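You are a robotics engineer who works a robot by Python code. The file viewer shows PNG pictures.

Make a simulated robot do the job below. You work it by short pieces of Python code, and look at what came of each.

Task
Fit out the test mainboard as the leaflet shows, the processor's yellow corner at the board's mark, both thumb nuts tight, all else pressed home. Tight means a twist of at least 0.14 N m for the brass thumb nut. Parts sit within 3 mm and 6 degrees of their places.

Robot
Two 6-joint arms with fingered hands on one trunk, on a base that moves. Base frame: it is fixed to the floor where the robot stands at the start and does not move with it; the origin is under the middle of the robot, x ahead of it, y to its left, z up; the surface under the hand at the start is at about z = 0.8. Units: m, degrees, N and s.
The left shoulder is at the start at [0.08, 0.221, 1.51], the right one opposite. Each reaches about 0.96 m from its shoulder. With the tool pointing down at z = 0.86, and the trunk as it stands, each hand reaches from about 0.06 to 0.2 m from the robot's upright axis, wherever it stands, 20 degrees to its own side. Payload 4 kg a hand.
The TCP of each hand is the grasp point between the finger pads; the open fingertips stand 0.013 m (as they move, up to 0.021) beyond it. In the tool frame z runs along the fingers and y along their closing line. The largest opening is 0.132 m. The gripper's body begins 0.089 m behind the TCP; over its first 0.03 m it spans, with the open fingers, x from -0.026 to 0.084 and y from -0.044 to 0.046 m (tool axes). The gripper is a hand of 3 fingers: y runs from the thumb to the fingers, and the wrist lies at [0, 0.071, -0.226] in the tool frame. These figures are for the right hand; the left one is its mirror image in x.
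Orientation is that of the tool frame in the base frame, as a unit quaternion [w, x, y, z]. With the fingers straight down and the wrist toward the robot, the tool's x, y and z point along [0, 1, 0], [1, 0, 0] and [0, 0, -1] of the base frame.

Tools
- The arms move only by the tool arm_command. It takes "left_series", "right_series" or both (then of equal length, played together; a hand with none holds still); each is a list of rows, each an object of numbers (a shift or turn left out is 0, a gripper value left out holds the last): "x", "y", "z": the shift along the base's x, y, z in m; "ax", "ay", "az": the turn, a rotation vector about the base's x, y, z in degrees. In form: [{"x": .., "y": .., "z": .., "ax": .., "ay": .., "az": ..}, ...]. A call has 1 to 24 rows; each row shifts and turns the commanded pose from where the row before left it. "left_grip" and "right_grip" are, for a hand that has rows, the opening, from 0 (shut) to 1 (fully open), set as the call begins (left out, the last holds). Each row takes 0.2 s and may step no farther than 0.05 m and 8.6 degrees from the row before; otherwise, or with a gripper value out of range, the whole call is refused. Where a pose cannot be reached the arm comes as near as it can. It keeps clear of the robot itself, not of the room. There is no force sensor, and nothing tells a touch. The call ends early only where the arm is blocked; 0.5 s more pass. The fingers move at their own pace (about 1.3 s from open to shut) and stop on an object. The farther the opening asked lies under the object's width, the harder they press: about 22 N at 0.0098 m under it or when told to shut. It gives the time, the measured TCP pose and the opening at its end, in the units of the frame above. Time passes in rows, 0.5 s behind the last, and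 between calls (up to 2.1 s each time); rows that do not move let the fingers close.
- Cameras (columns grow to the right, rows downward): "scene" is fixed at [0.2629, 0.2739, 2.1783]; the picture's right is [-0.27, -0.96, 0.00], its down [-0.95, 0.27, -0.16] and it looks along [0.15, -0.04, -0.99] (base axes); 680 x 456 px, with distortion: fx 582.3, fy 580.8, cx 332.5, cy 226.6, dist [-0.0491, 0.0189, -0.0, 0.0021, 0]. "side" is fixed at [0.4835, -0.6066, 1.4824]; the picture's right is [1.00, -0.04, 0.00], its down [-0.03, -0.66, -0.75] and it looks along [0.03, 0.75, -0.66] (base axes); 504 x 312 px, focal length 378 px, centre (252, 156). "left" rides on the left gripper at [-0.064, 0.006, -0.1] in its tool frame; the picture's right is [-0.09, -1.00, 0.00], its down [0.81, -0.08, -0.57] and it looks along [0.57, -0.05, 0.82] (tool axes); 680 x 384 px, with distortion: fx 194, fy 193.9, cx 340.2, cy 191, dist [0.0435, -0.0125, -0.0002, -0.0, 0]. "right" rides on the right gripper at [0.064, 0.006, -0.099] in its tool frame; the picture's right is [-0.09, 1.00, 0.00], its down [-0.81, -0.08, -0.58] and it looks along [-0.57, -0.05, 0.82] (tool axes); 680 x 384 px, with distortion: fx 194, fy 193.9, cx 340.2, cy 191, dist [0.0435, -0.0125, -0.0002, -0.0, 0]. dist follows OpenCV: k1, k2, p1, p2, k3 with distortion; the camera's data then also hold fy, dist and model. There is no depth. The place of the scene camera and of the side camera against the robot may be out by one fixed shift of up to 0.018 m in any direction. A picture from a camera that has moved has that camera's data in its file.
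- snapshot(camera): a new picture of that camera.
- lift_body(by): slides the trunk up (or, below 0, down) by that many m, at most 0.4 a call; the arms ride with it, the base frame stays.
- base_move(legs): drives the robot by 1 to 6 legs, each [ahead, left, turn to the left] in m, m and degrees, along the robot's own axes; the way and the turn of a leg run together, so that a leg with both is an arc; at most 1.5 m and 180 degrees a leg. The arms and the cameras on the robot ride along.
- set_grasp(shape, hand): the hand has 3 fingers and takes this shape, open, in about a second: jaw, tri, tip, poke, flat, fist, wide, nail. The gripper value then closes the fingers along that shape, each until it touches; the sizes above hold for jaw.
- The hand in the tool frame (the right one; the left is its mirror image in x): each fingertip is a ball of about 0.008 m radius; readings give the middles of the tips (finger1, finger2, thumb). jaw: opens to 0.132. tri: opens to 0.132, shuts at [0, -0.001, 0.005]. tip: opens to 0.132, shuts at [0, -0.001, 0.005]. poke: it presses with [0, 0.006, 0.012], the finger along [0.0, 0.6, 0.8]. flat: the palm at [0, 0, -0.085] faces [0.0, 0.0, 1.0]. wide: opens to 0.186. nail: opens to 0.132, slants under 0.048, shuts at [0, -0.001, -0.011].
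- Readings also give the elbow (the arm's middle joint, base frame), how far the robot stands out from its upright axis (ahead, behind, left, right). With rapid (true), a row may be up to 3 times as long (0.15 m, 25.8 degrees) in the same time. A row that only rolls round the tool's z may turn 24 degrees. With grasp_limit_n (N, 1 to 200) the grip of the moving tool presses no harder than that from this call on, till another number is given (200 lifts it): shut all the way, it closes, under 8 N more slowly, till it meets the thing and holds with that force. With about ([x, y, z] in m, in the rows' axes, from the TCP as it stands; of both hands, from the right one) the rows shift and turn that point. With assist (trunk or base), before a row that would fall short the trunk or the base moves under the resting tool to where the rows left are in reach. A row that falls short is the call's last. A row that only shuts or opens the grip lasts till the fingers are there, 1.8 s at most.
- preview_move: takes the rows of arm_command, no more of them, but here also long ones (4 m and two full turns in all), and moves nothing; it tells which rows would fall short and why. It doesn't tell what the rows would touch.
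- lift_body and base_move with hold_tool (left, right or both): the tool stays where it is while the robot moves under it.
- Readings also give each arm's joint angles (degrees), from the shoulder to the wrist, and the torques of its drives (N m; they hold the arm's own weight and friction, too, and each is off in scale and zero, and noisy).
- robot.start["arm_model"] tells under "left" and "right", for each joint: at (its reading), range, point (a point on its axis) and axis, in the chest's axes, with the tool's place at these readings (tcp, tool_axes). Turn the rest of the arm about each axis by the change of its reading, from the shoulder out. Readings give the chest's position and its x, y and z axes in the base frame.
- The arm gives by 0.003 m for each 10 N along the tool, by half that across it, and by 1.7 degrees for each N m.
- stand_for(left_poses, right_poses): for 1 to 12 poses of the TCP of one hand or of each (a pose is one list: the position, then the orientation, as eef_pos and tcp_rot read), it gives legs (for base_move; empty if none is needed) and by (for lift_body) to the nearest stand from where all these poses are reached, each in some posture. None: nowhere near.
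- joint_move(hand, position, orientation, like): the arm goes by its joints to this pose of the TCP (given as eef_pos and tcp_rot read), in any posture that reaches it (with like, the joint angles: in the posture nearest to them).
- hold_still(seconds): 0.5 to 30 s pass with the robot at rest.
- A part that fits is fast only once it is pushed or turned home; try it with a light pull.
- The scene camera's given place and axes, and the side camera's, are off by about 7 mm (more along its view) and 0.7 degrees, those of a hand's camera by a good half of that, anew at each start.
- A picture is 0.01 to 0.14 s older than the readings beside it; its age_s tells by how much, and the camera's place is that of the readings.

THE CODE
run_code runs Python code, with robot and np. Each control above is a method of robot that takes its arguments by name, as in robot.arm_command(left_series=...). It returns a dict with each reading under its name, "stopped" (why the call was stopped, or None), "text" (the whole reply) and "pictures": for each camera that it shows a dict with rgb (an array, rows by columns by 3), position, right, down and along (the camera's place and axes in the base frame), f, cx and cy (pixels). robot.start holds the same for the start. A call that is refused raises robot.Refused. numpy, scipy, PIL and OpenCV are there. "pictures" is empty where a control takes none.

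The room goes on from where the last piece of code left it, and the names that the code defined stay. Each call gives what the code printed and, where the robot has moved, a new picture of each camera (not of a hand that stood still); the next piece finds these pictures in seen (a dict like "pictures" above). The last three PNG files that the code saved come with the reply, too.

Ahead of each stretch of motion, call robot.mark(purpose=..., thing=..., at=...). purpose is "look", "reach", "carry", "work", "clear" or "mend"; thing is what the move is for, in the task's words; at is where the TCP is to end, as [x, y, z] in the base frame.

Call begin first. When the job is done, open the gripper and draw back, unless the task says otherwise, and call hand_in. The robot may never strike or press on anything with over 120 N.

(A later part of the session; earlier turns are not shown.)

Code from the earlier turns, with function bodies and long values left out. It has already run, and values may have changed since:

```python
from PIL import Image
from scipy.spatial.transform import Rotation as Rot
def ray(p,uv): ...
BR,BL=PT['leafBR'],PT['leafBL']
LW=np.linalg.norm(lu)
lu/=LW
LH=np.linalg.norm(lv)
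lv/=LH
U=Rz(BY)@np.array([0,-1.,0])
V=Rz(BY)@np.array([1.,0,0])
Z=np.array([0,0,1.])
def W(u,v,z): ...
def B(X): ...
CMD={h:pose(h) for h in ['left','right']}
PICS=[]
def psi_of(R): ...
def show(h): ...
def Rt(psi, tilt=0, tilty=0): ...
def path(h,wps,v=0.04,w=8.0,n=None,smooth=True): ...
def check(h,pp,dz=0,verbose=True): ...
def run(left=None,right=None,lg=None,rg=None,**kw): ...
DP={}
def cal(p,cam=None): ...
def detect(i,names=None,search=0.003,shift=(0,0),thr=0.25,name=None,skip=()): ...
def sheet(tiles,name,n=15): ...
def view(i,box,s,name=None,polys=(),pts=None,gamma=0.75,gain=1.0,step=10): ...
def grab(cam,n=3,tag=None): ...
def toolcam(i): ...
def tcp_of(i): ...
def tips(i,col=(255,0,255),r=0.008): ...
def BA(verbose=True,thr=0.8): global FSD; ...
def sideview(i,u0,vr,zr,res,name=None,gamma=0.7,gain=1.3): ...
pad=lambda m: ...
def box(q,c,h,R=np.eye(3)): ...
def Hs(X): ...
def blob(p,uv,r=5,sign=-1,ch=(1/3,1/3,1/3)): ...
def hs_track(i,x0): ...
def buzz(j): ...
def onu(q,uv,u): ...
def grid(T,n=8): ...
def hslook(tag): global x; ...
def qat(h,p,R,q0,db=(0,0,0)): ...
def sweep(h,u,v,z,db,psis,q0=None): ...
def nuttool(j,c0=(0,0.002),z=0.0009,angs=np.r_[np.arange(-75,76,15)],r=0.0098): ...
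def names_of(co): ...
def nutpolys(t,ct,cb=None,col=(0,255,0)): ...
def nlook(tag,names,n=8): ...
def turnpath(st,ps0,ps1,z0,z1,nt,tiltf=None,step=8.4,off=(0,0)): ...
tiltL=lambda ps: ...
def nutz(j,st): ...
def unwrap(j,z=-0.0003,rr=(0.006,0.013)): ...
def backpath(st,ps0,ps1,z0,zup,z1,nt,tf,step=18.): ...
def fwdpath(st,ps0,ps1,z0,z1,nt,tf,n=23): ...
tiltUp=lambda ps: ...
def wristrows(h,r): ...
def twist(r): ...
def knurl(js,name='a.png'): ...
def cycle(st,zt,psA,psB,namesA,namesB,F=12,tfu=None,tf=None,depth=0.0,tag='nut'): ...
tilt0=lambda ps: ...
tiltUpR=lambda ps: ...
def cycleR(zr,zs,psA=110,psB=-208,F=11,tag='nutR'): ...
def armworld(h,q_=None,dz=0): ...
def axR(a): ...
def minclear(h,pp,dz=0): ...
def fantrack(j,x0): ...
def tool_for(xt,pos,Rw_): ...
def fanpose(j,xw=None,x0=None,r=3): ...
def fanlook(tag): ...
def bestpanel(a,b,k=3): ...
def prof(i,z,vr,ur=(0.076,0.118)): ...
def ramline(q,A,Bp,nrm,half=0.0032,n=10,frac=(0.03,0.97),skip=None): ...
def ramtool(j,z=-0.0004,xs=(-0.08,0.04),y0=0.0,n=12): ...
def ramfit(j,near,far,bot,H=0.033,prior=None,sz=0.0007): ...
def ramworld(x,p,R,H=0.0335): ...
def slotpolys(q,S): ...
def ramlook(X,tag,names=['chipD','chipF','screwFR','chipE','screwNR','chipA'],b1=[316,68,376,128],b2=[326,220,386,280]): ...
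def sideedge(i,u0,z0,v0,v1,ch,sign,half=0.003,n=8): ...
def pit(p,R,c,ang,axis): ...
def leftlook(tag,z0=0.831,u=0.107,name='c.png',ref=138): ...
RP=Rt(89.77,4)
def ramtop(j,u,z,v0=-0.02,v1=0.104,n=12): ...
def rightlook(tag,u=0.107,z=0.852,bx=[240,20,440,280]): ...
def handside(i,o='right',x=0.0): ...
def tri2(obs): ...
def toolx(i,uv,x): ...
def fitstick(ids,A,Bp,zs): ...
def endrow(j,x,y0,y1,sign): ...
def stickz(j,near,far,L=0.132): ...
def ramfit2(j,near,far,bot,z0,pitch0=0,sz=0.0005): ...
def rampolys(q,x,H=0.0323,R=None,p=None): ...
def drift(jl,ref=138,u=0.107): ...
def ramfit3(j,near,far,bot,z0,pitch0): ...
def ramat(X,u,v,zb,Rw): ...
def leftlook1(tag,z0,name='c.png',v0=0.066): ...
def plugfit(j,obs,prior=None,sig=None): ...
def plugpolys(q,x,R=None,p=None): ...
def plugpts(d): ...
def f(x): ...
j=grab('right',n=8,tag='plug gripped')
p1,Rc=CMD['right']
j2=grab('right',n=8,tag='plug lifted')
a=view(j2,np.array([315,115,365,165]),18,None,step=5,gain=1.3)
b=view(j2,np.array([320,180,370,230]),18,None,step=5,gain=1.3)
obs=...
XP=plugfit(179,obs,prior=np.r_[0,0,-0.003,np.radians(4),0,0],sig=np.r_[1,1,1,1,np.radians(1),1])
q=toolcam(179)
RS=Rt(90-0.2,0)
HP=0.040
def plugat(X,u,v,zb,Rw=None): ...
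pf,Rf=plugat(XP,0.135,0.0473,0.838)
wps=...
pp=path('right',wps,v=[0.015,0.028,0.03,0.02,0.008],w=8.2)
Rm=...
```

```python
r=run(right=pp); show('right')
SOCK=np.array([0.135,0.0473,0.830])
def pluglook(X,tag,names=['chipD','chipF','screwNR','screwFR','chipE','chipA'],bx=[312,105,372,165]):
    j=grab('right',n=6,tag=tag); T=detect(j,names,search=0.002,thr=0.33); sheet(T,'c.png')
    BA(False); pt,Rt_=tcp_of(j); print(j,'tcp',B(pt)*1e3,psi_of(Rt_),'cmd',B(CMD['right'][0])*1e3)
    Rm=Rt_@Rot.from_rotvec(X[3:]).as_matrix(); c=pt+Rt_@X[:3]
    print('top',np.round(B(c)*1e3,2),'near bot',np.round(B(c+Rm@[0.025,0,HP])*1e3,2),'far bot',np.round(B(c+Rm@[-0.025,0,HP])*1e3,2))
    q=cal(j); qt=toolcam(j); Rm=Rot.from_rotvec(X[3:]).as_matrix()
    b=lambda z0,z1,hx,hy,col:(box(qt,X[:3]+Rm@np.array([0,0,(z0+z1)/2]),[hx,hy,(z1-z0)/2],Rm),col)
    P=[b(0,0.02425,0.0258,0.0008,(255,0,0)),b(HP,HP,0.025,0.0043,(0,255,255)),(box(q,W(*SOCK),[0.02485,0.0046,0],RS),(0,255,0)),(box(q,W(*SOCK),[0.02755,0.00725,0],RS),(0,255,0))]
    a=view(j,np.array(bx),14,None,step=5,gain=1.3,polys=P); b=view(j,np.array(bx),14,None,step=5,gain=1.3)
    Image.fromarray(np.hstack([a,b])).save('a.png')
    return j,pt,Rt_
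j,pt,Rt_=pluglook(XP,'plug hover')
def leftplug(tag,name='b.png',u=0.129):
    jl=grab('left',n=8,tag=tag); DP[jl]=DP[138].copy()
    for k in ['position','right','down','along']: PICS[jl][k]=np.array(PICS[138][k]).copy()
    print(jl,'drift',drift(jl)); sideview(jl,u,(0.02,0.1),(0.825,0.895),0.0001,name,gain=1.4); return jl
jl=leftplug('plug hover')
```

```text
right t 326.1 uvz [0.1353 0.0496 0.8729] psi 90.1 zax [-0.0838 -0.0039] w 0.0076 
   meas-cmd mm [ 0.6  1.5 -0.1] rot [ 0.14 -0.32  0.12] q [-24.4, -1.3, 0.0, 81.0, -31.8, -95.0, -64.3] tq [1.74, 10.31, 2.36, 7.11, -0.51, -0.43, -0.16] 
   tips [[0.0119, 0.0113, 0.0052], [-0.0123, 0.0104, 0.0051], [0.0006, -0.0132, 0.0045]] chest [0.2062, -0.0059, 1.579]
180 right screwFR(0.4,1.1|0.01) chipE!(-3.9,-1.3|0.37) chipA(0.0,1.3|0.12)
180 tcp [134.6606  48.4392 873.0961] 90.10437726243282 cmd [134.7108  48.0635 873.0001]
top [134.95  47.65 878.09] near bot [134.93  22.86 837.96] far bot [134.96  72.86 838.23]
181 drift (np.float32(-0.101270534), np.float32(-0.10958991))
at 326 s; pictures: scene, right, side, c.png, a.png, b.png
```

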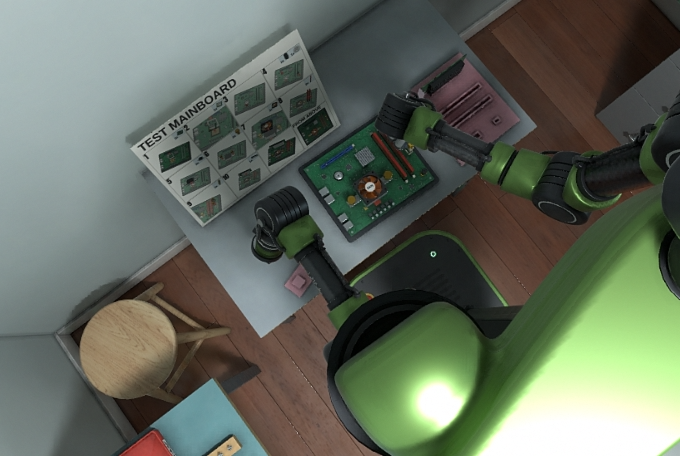

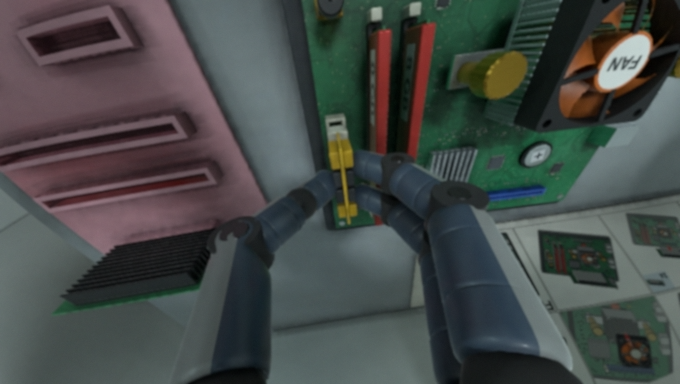

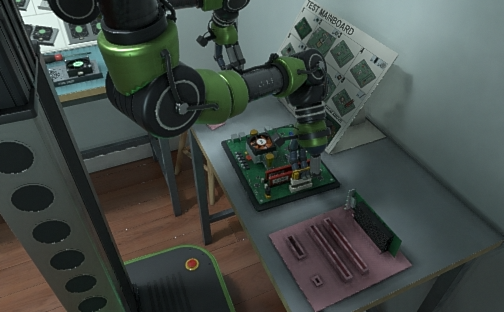

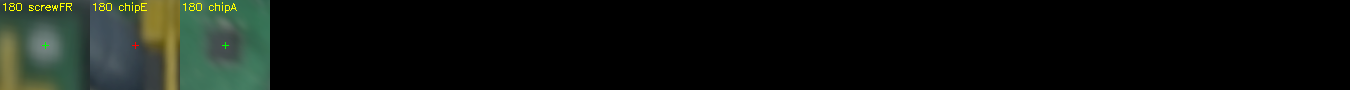

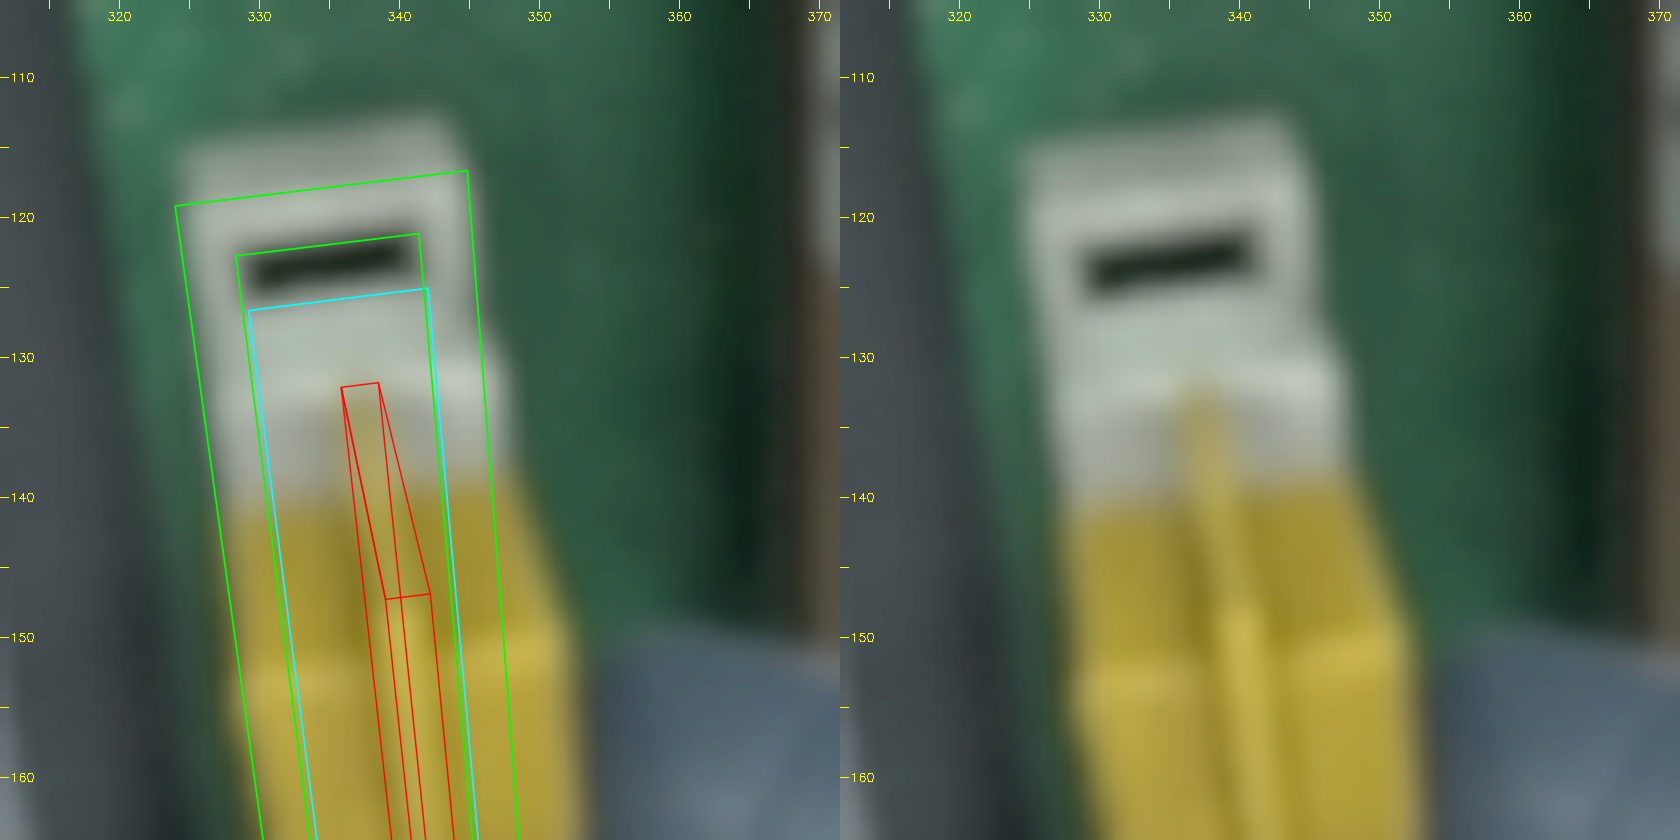

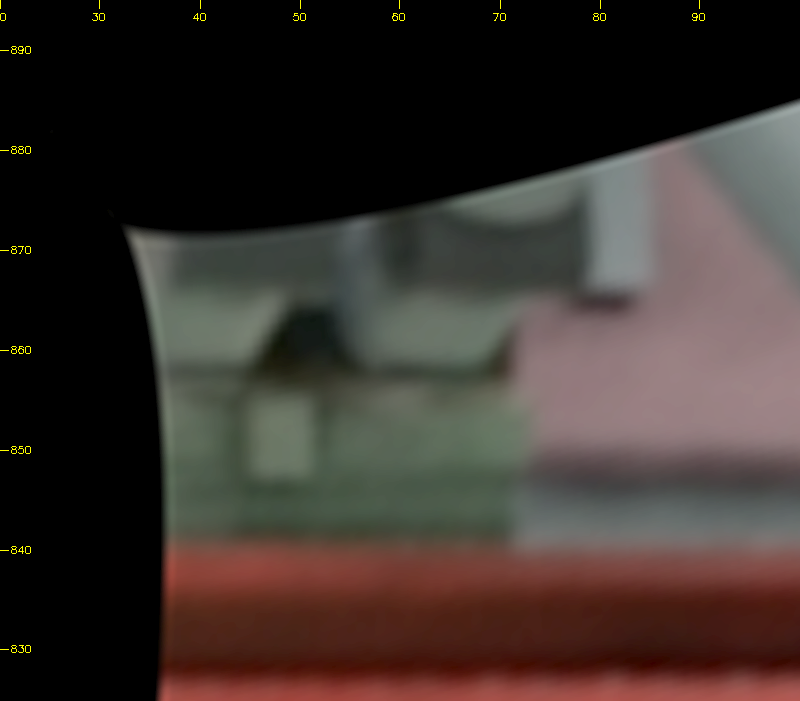

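```python
CMD['right']=(pt,Rt_)
pf,Rf=plugat(XP,0.13480,0.04740,0.8235)
print(B(pf)*1e3)
pp=path('right',[(pf+Z*0.0095,Rf),(pf,Rf)],v=[0.004,0.0025],smooth=False)
r=run(right=pp); show('right')
j,pt,Rt_=pluglook(XP,'plug in',names=['screwFR','chipA','chipD'])
jl=leftplug('plug in')
```

```text
[134.5108  48.1635 858.5001]
right t 327.7 uvz [0.1352 0.0493 0.859 ] psi 90.1 zax [-0.0759 -0.0053] w 0.0071 
   meas-cmd mm [0.7 1.1 0.5] rot [-0.31 -0.4   0.13] q [-24.5, -0.3, 0.0, 77.6, -31.9, -93.5, -63.0] tq [1.94, 8.7, 2.25, 4.21, 0.12, -0.17, -0.26] 
   tips [[0.0124, 0.0099, 0.0051], [-0.0123, 0.0104, 0.0051], [0.0006, -0.0132, 0.0045]] chest [0.2057, -0.0059, 1.5791]
182 right screwFR(0.3,-1.0|0.00) chipA(2.4,-0.8|0.09)
182 tcp [134.6399  49.0129 860.1758] 90.06264143212974 cmd [134.5108  48.1635 858.5001]
top [134.9   48.23 865.17] near bot [135.08  23.4  825.06] far bot [135.15  73.4  825.28]
183 drift (np.float32(0.1357796), np.float32(0.052025277))
at 328 s; pictures: scene, right, side, c.png, a.png, b.png
```

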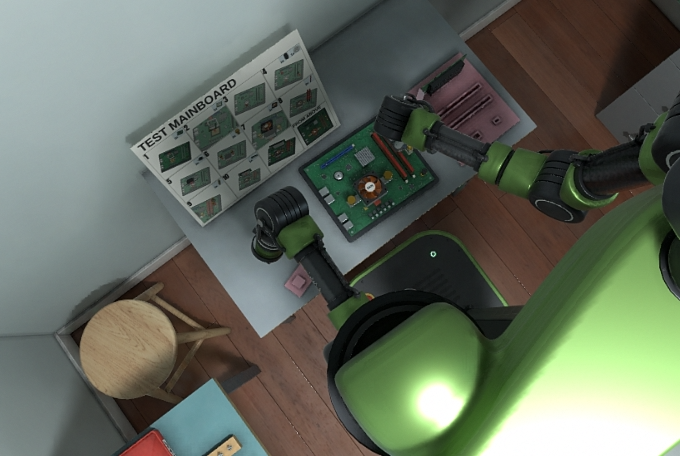

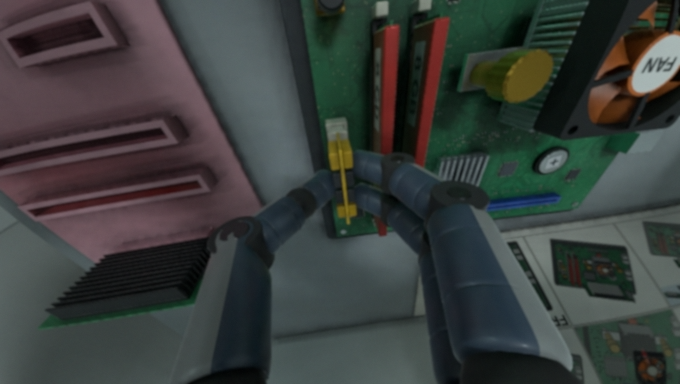

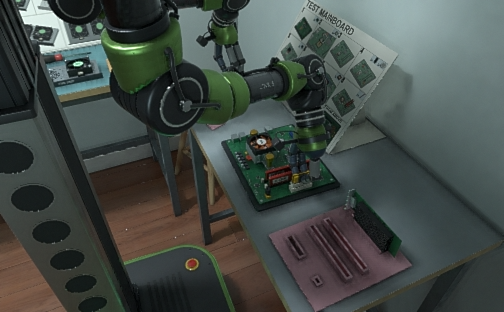

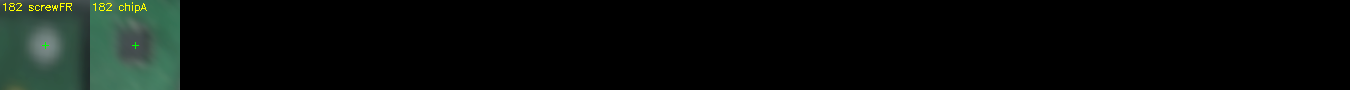

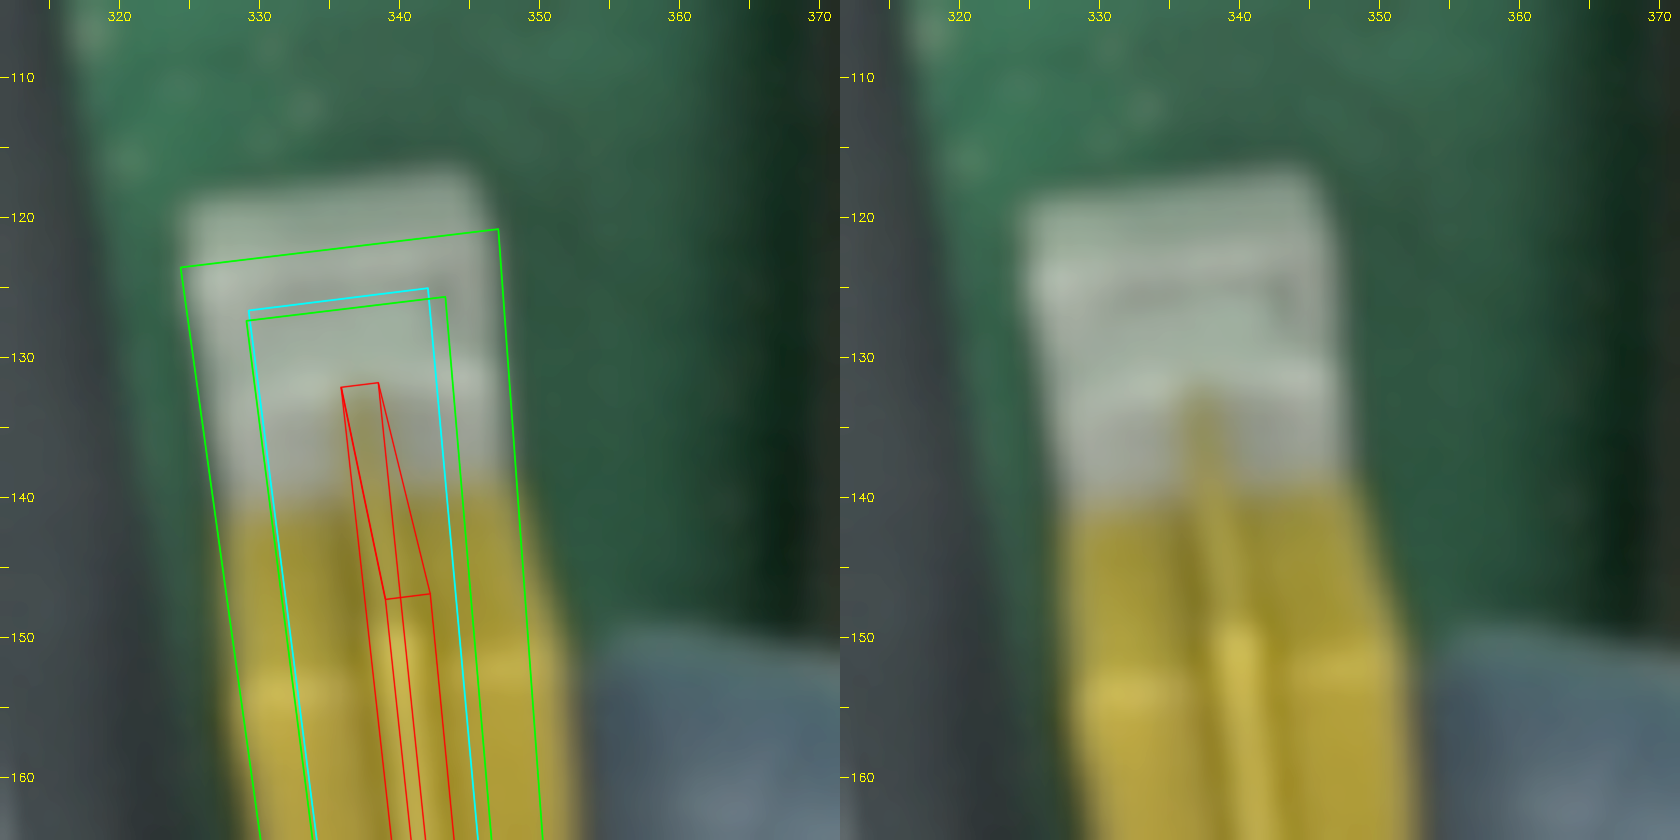

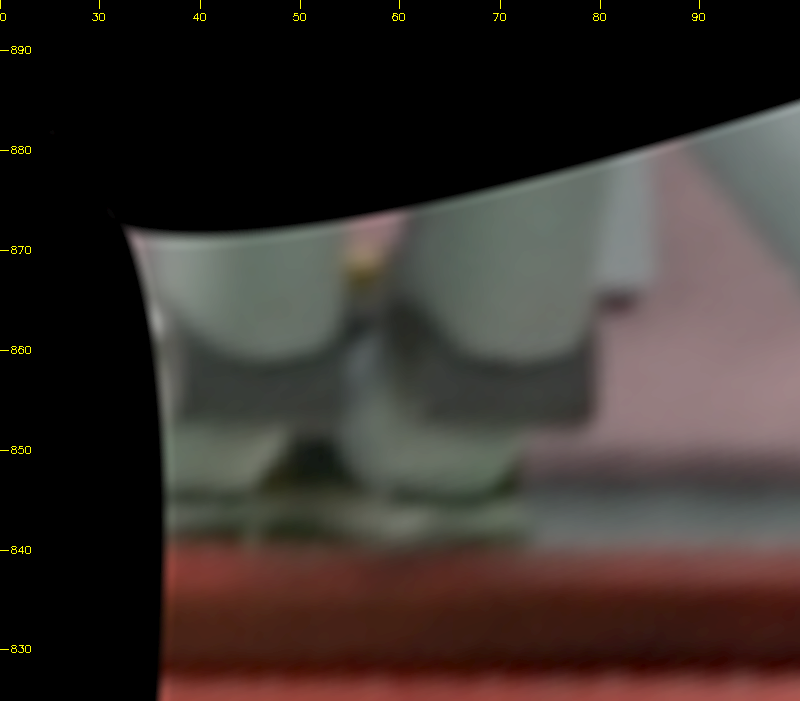

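```python
pc,Rc=CMD['right']
ph=W(0.1346,0.0470,0.8790)
robot.mark(purpose='reach',thing='power plug',at=list(ph))
pp=[(pc+Z*0.002,Rc),(pc+Z*0.006,Rc),(pc+Z*0.014,RP),(ph,RP)]
r=run(right=pp,rg=0.115); show('right')
j=grab('right',n=6,tag='plug released'); T=detect(j,['screwFR','chipA','chipD'],search=0.002,thr=0.33); sheet(T,'c.png'); BA(False); pt,Rt_=tcp_of(j); print(j,B(pt)*1e3)
def plugworld(q,ztop,u=0.135,v=0.0473):
    c=W(u,v,ztop); Rm=RS
    b=lambda z0,z1,hx,hy,col:(box(q,c+Rm@np.array([0,0,(z0+z1)/2]),[hx,hy,(z1-z0)/2],Rm),col)
    return [b(0,0.02425,0.0258,0.0008,(255,0,0)),b(0.0026,0.0202,0.02276,0.00585,(0,255,255))]
a=view(j,np.array([300,105,390,225]),9,None,step=10,gain=1.3,polys=plugworld(cal(j),0.8655)); b=view(j,np.array([300,105,390,225]),9,None,step=10,gain=1.3)
Image.fromarray(np.hstack([a,b])).save('a.png')
jl=leftplug('plug released')
```

```text
right t 328.9 uvz [0.1357 0.0472 0.8782] psi 90.0 zax [-0.0733 -0.0016] w 0.0151 
   meas-cmd mm [ 1.1  0.2 -0.8] rot [0.16 0.15 0.2 ] q [-24.9, -1.5, 0.0, 82.1, -32.3, -96.3, -64.3] tq [1.77, 9.51, 2.04, 6.97, -0.64, -0.66, -0.2] 
   tips [[0.0127, 0.0159, 0.0047], [-0.0119, 0.017, 0.0057], [0.0002, -0.0159, 0.0041]] chest [0.2066, -0.0066, 1.5782]
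184 right screwFR(0.1,0.0|0.01) chipA(-0.5,0.1|0.09)
184 [134.9467  47.197  878.3342]
185 drift (np.float32(-0.1144677), np.float32(-0.05204385))
at 329 s; pictures: scene, right, side, c.png, a.png, b.png
```

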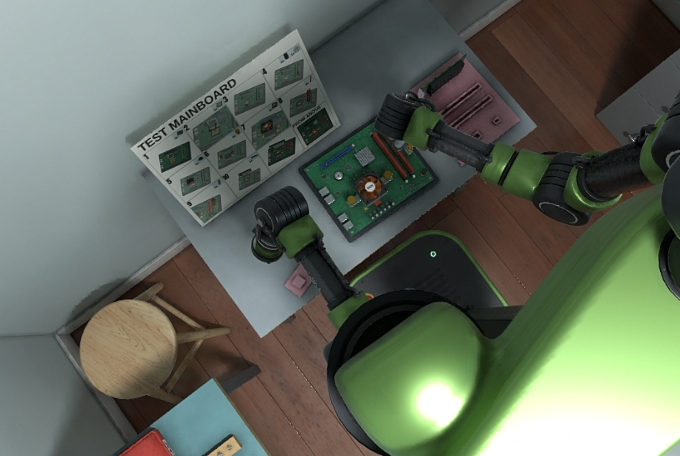

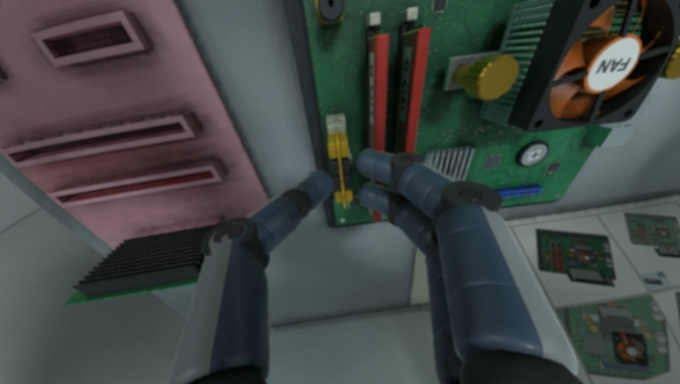

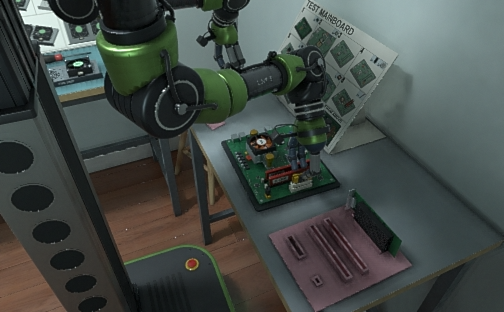

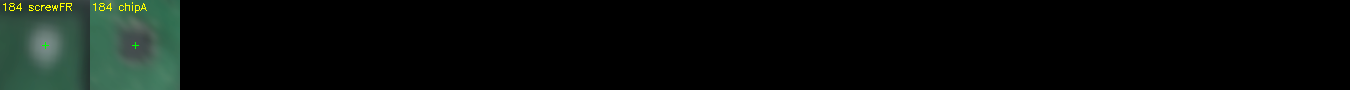

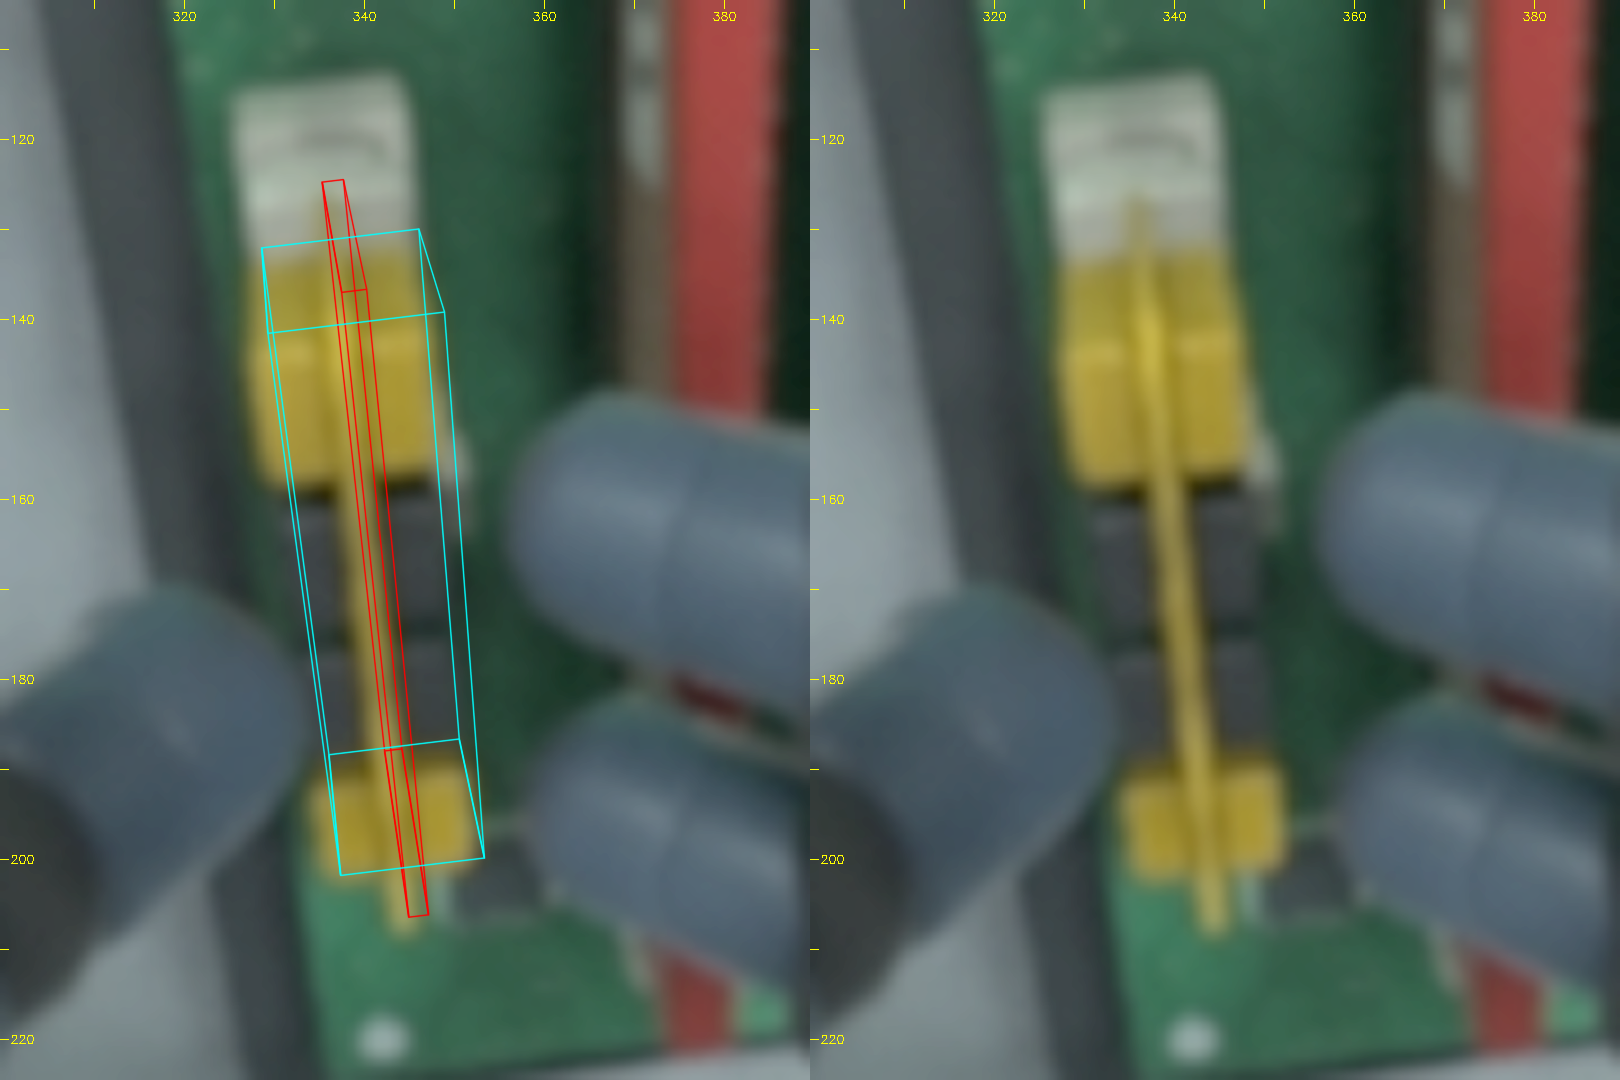

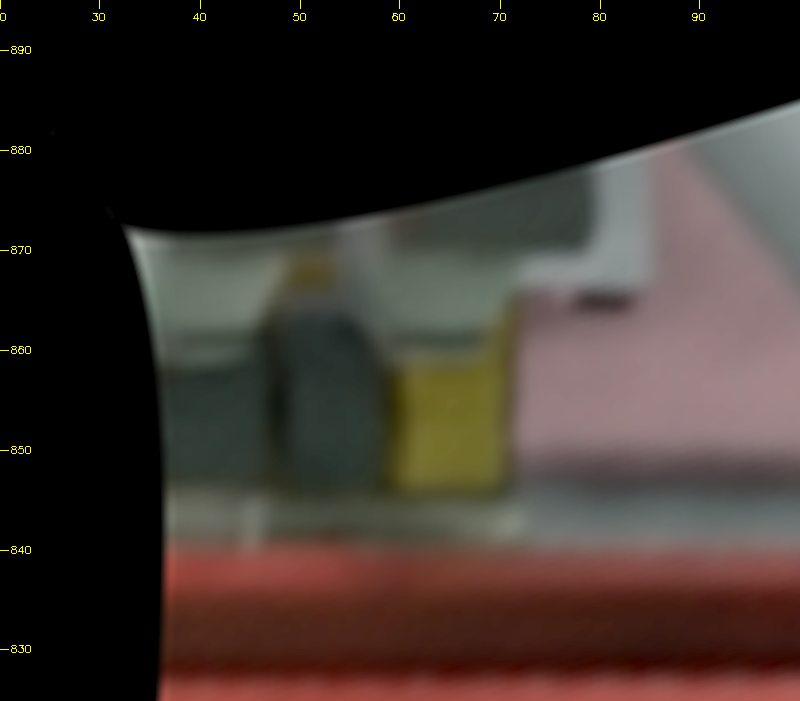

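```python
CMD['right']=(pt,Rt_)
p1=W(0.1356,0.0477,0.8780); pq=W(0.1356,0.0477,0.8750); p2=W(0.1374,0.0458,0.8610)
robot.mark(purpose='work',thing='power plug',at=list(p2))
pp=[(p1,RP),(pq,RP)]+[(pq+(p2-pq)*t,RP) for t in (0.25,0.5,0.75,1)]
r=run(right=pp,rg=0.0,grasp_limit_n=200); show('right')
j=grab('right',n=6,tag='plug pressed'); T=detect(j,['screwFR','chipA','chipD'],search=0.002,thr=0.33); sheet(T,'c.png'); BA(False); pt,Rt_=tcp_of(j); print(j,B(pt)*1e3)
a=view(j,np.array([300,105,390,225]),9,None,step=10,gain=1.3,polys=plugworld(cal(j),0.859)); b=view(j,np.array([300,105,390,225]),9,None,step=10,gain=1.3)
Image.fromarray(np.hstack([a,b])).save('a.png')
jl=leftplug('plug pressed')
```

```text
right t 330.5 uvz [0.1349 0.0452 0.8673] psi 89.6 zax [-0.068   0.0058] w 0.0059 
   meas-cmd mm [-2.5 -0.6  6.3] rot [ 0.01 -0.32 -0.15] q [-24.9, -1.3, 0.0, 79.9, -32.5, -94.6, -62.7] tq [1.74, 0.8, 1.6, 0.9, 0.25, 0.11, -0.18] 
   tips [[0.0116, 0.0096, 0.0047], [-0.0123, 0.0092, 0.0045], [0.0, -0.0098, 0.0036]] chest [0.2038, -0.0069, 1.578]
186 right screwFR(-1.1,-2.0|0.00) chipA(0.7,-1.5|0.08)
186 [135.6799  45.9085 867.9235]
187 drift (np.float32(0.8074781), np.float32(0.11504259))
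at 331 s; pictures: scene, right, side, c.png, a.png, b.png
```

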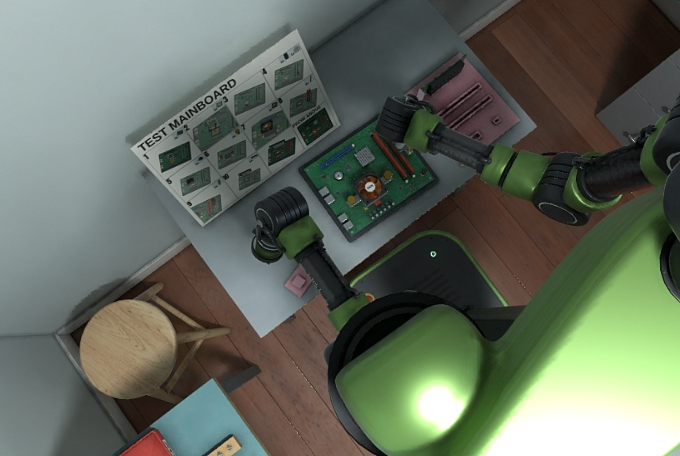

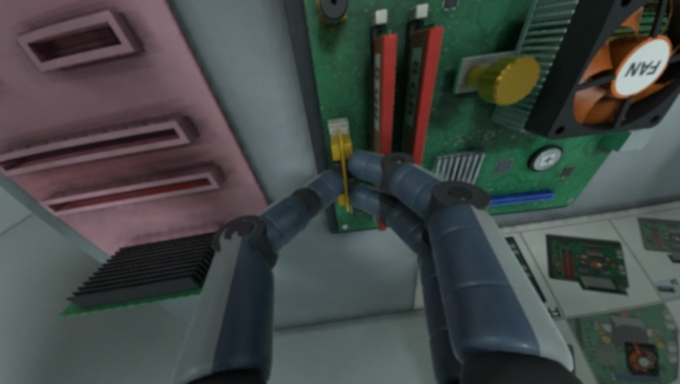

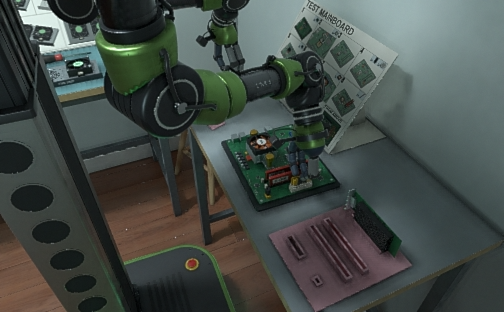

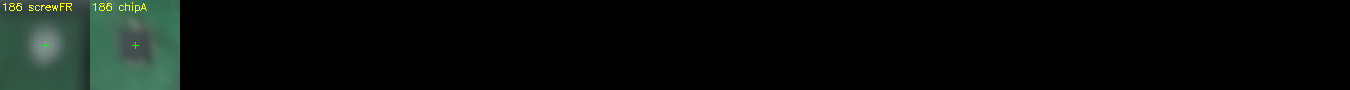

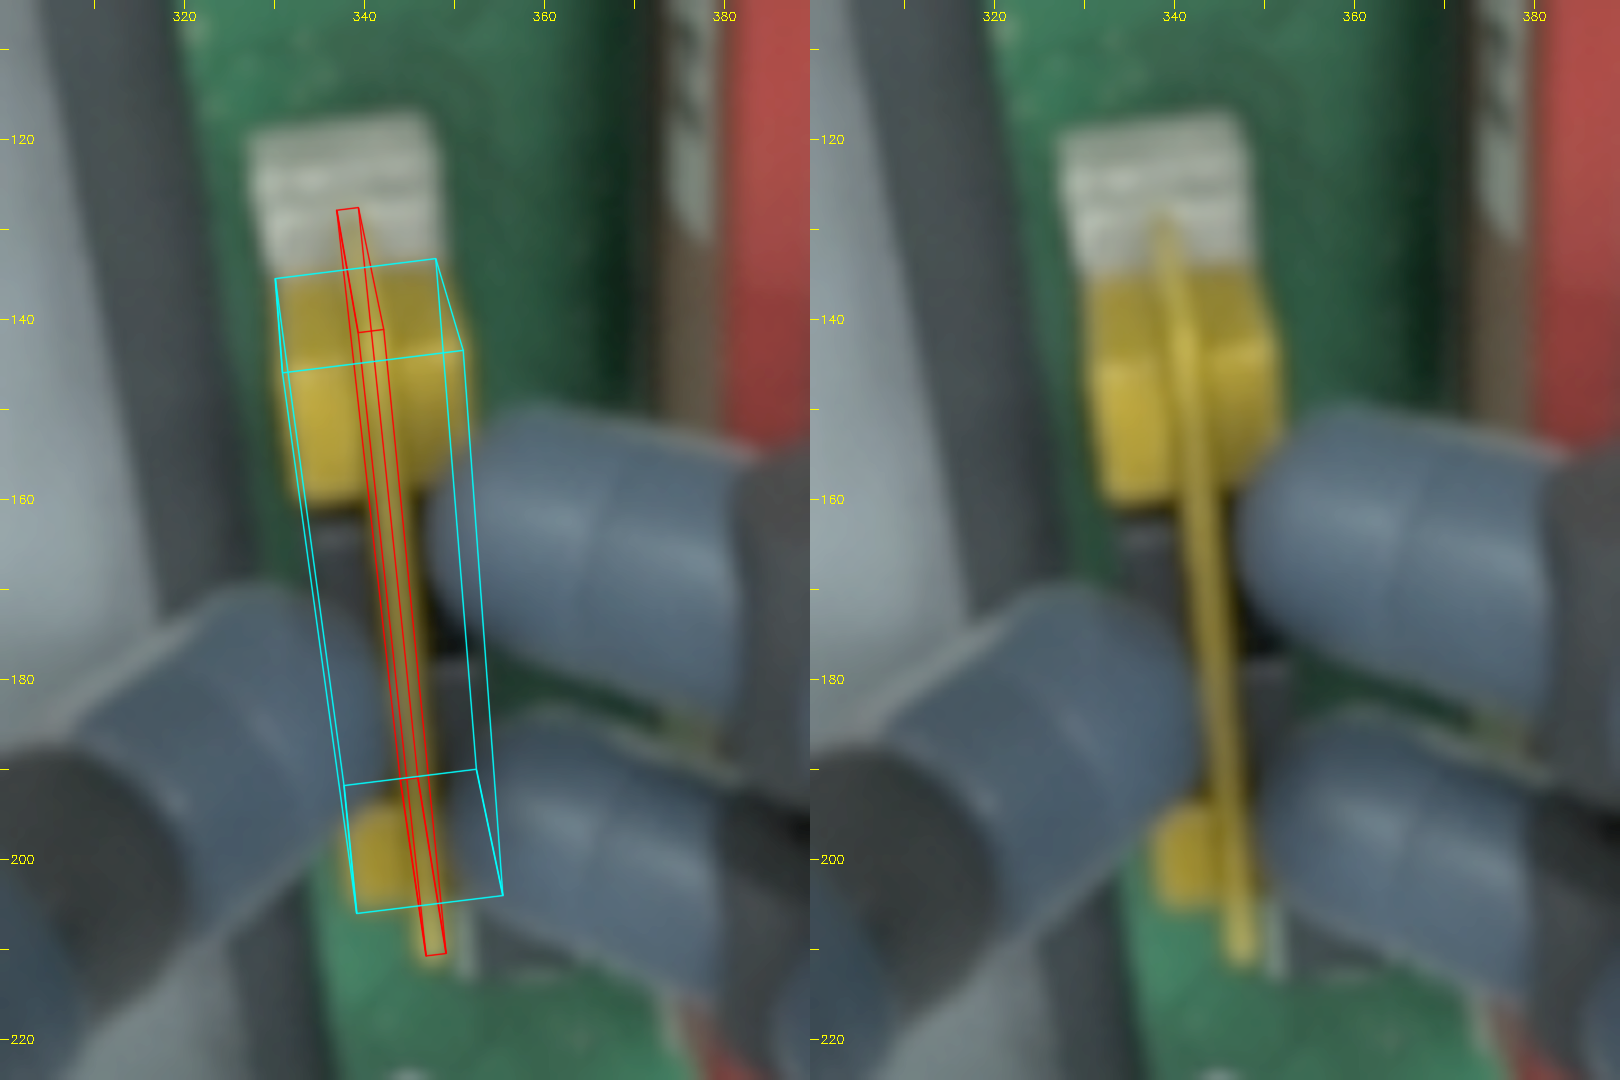

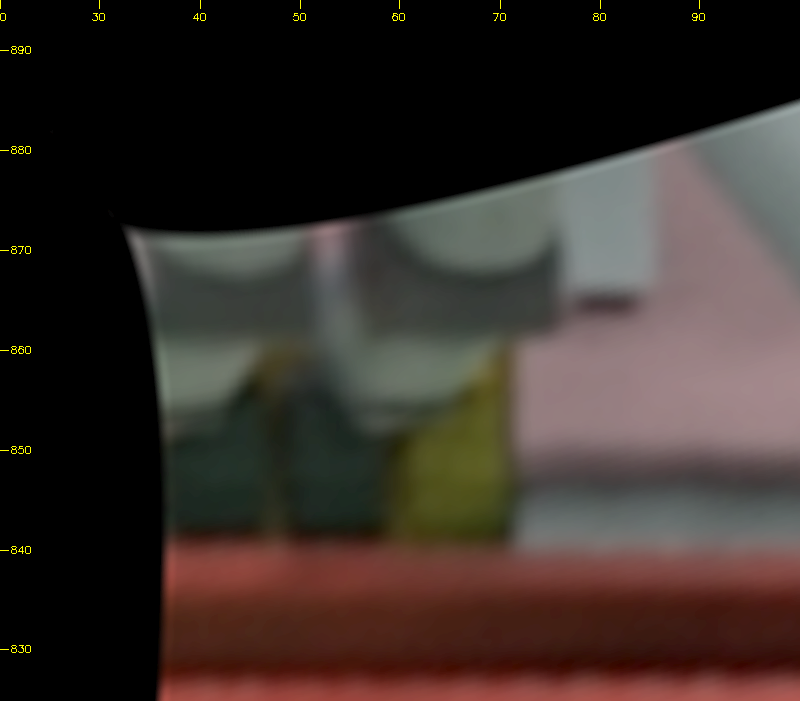

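```python
view(174,np.array([490,55,680,315]),5,'a.png',step=10,gain=1.8,gamma=0.6)
view(179,np.array([480,55,680,290]),5,'b.png',step=10,gain=1.8,gamma=0.6)
view(161,np.array([400,0,560,200]),6,'c.png',step=10,gain=1.8,gamma=0.6)
print(B(BL)*1e3,[lu@U,lu@V,lu@Z],[lv@U,lv@V,lv@Z],LW,LH)
```

```text
[-372.4255  159.7415  806.9223] [np.float64(0.9990752045203998), np.float64(0.042996718325719115), np.float64(-0.00013388704260371115)] [np.float64(-0.021424604338342965), np.float64(0.5005187779614908), np.float64(0.8654605359211252)] 0.41520190462364415 0.2994342512856978
at 331 s; pictures: a.png, b.png, c.png
```

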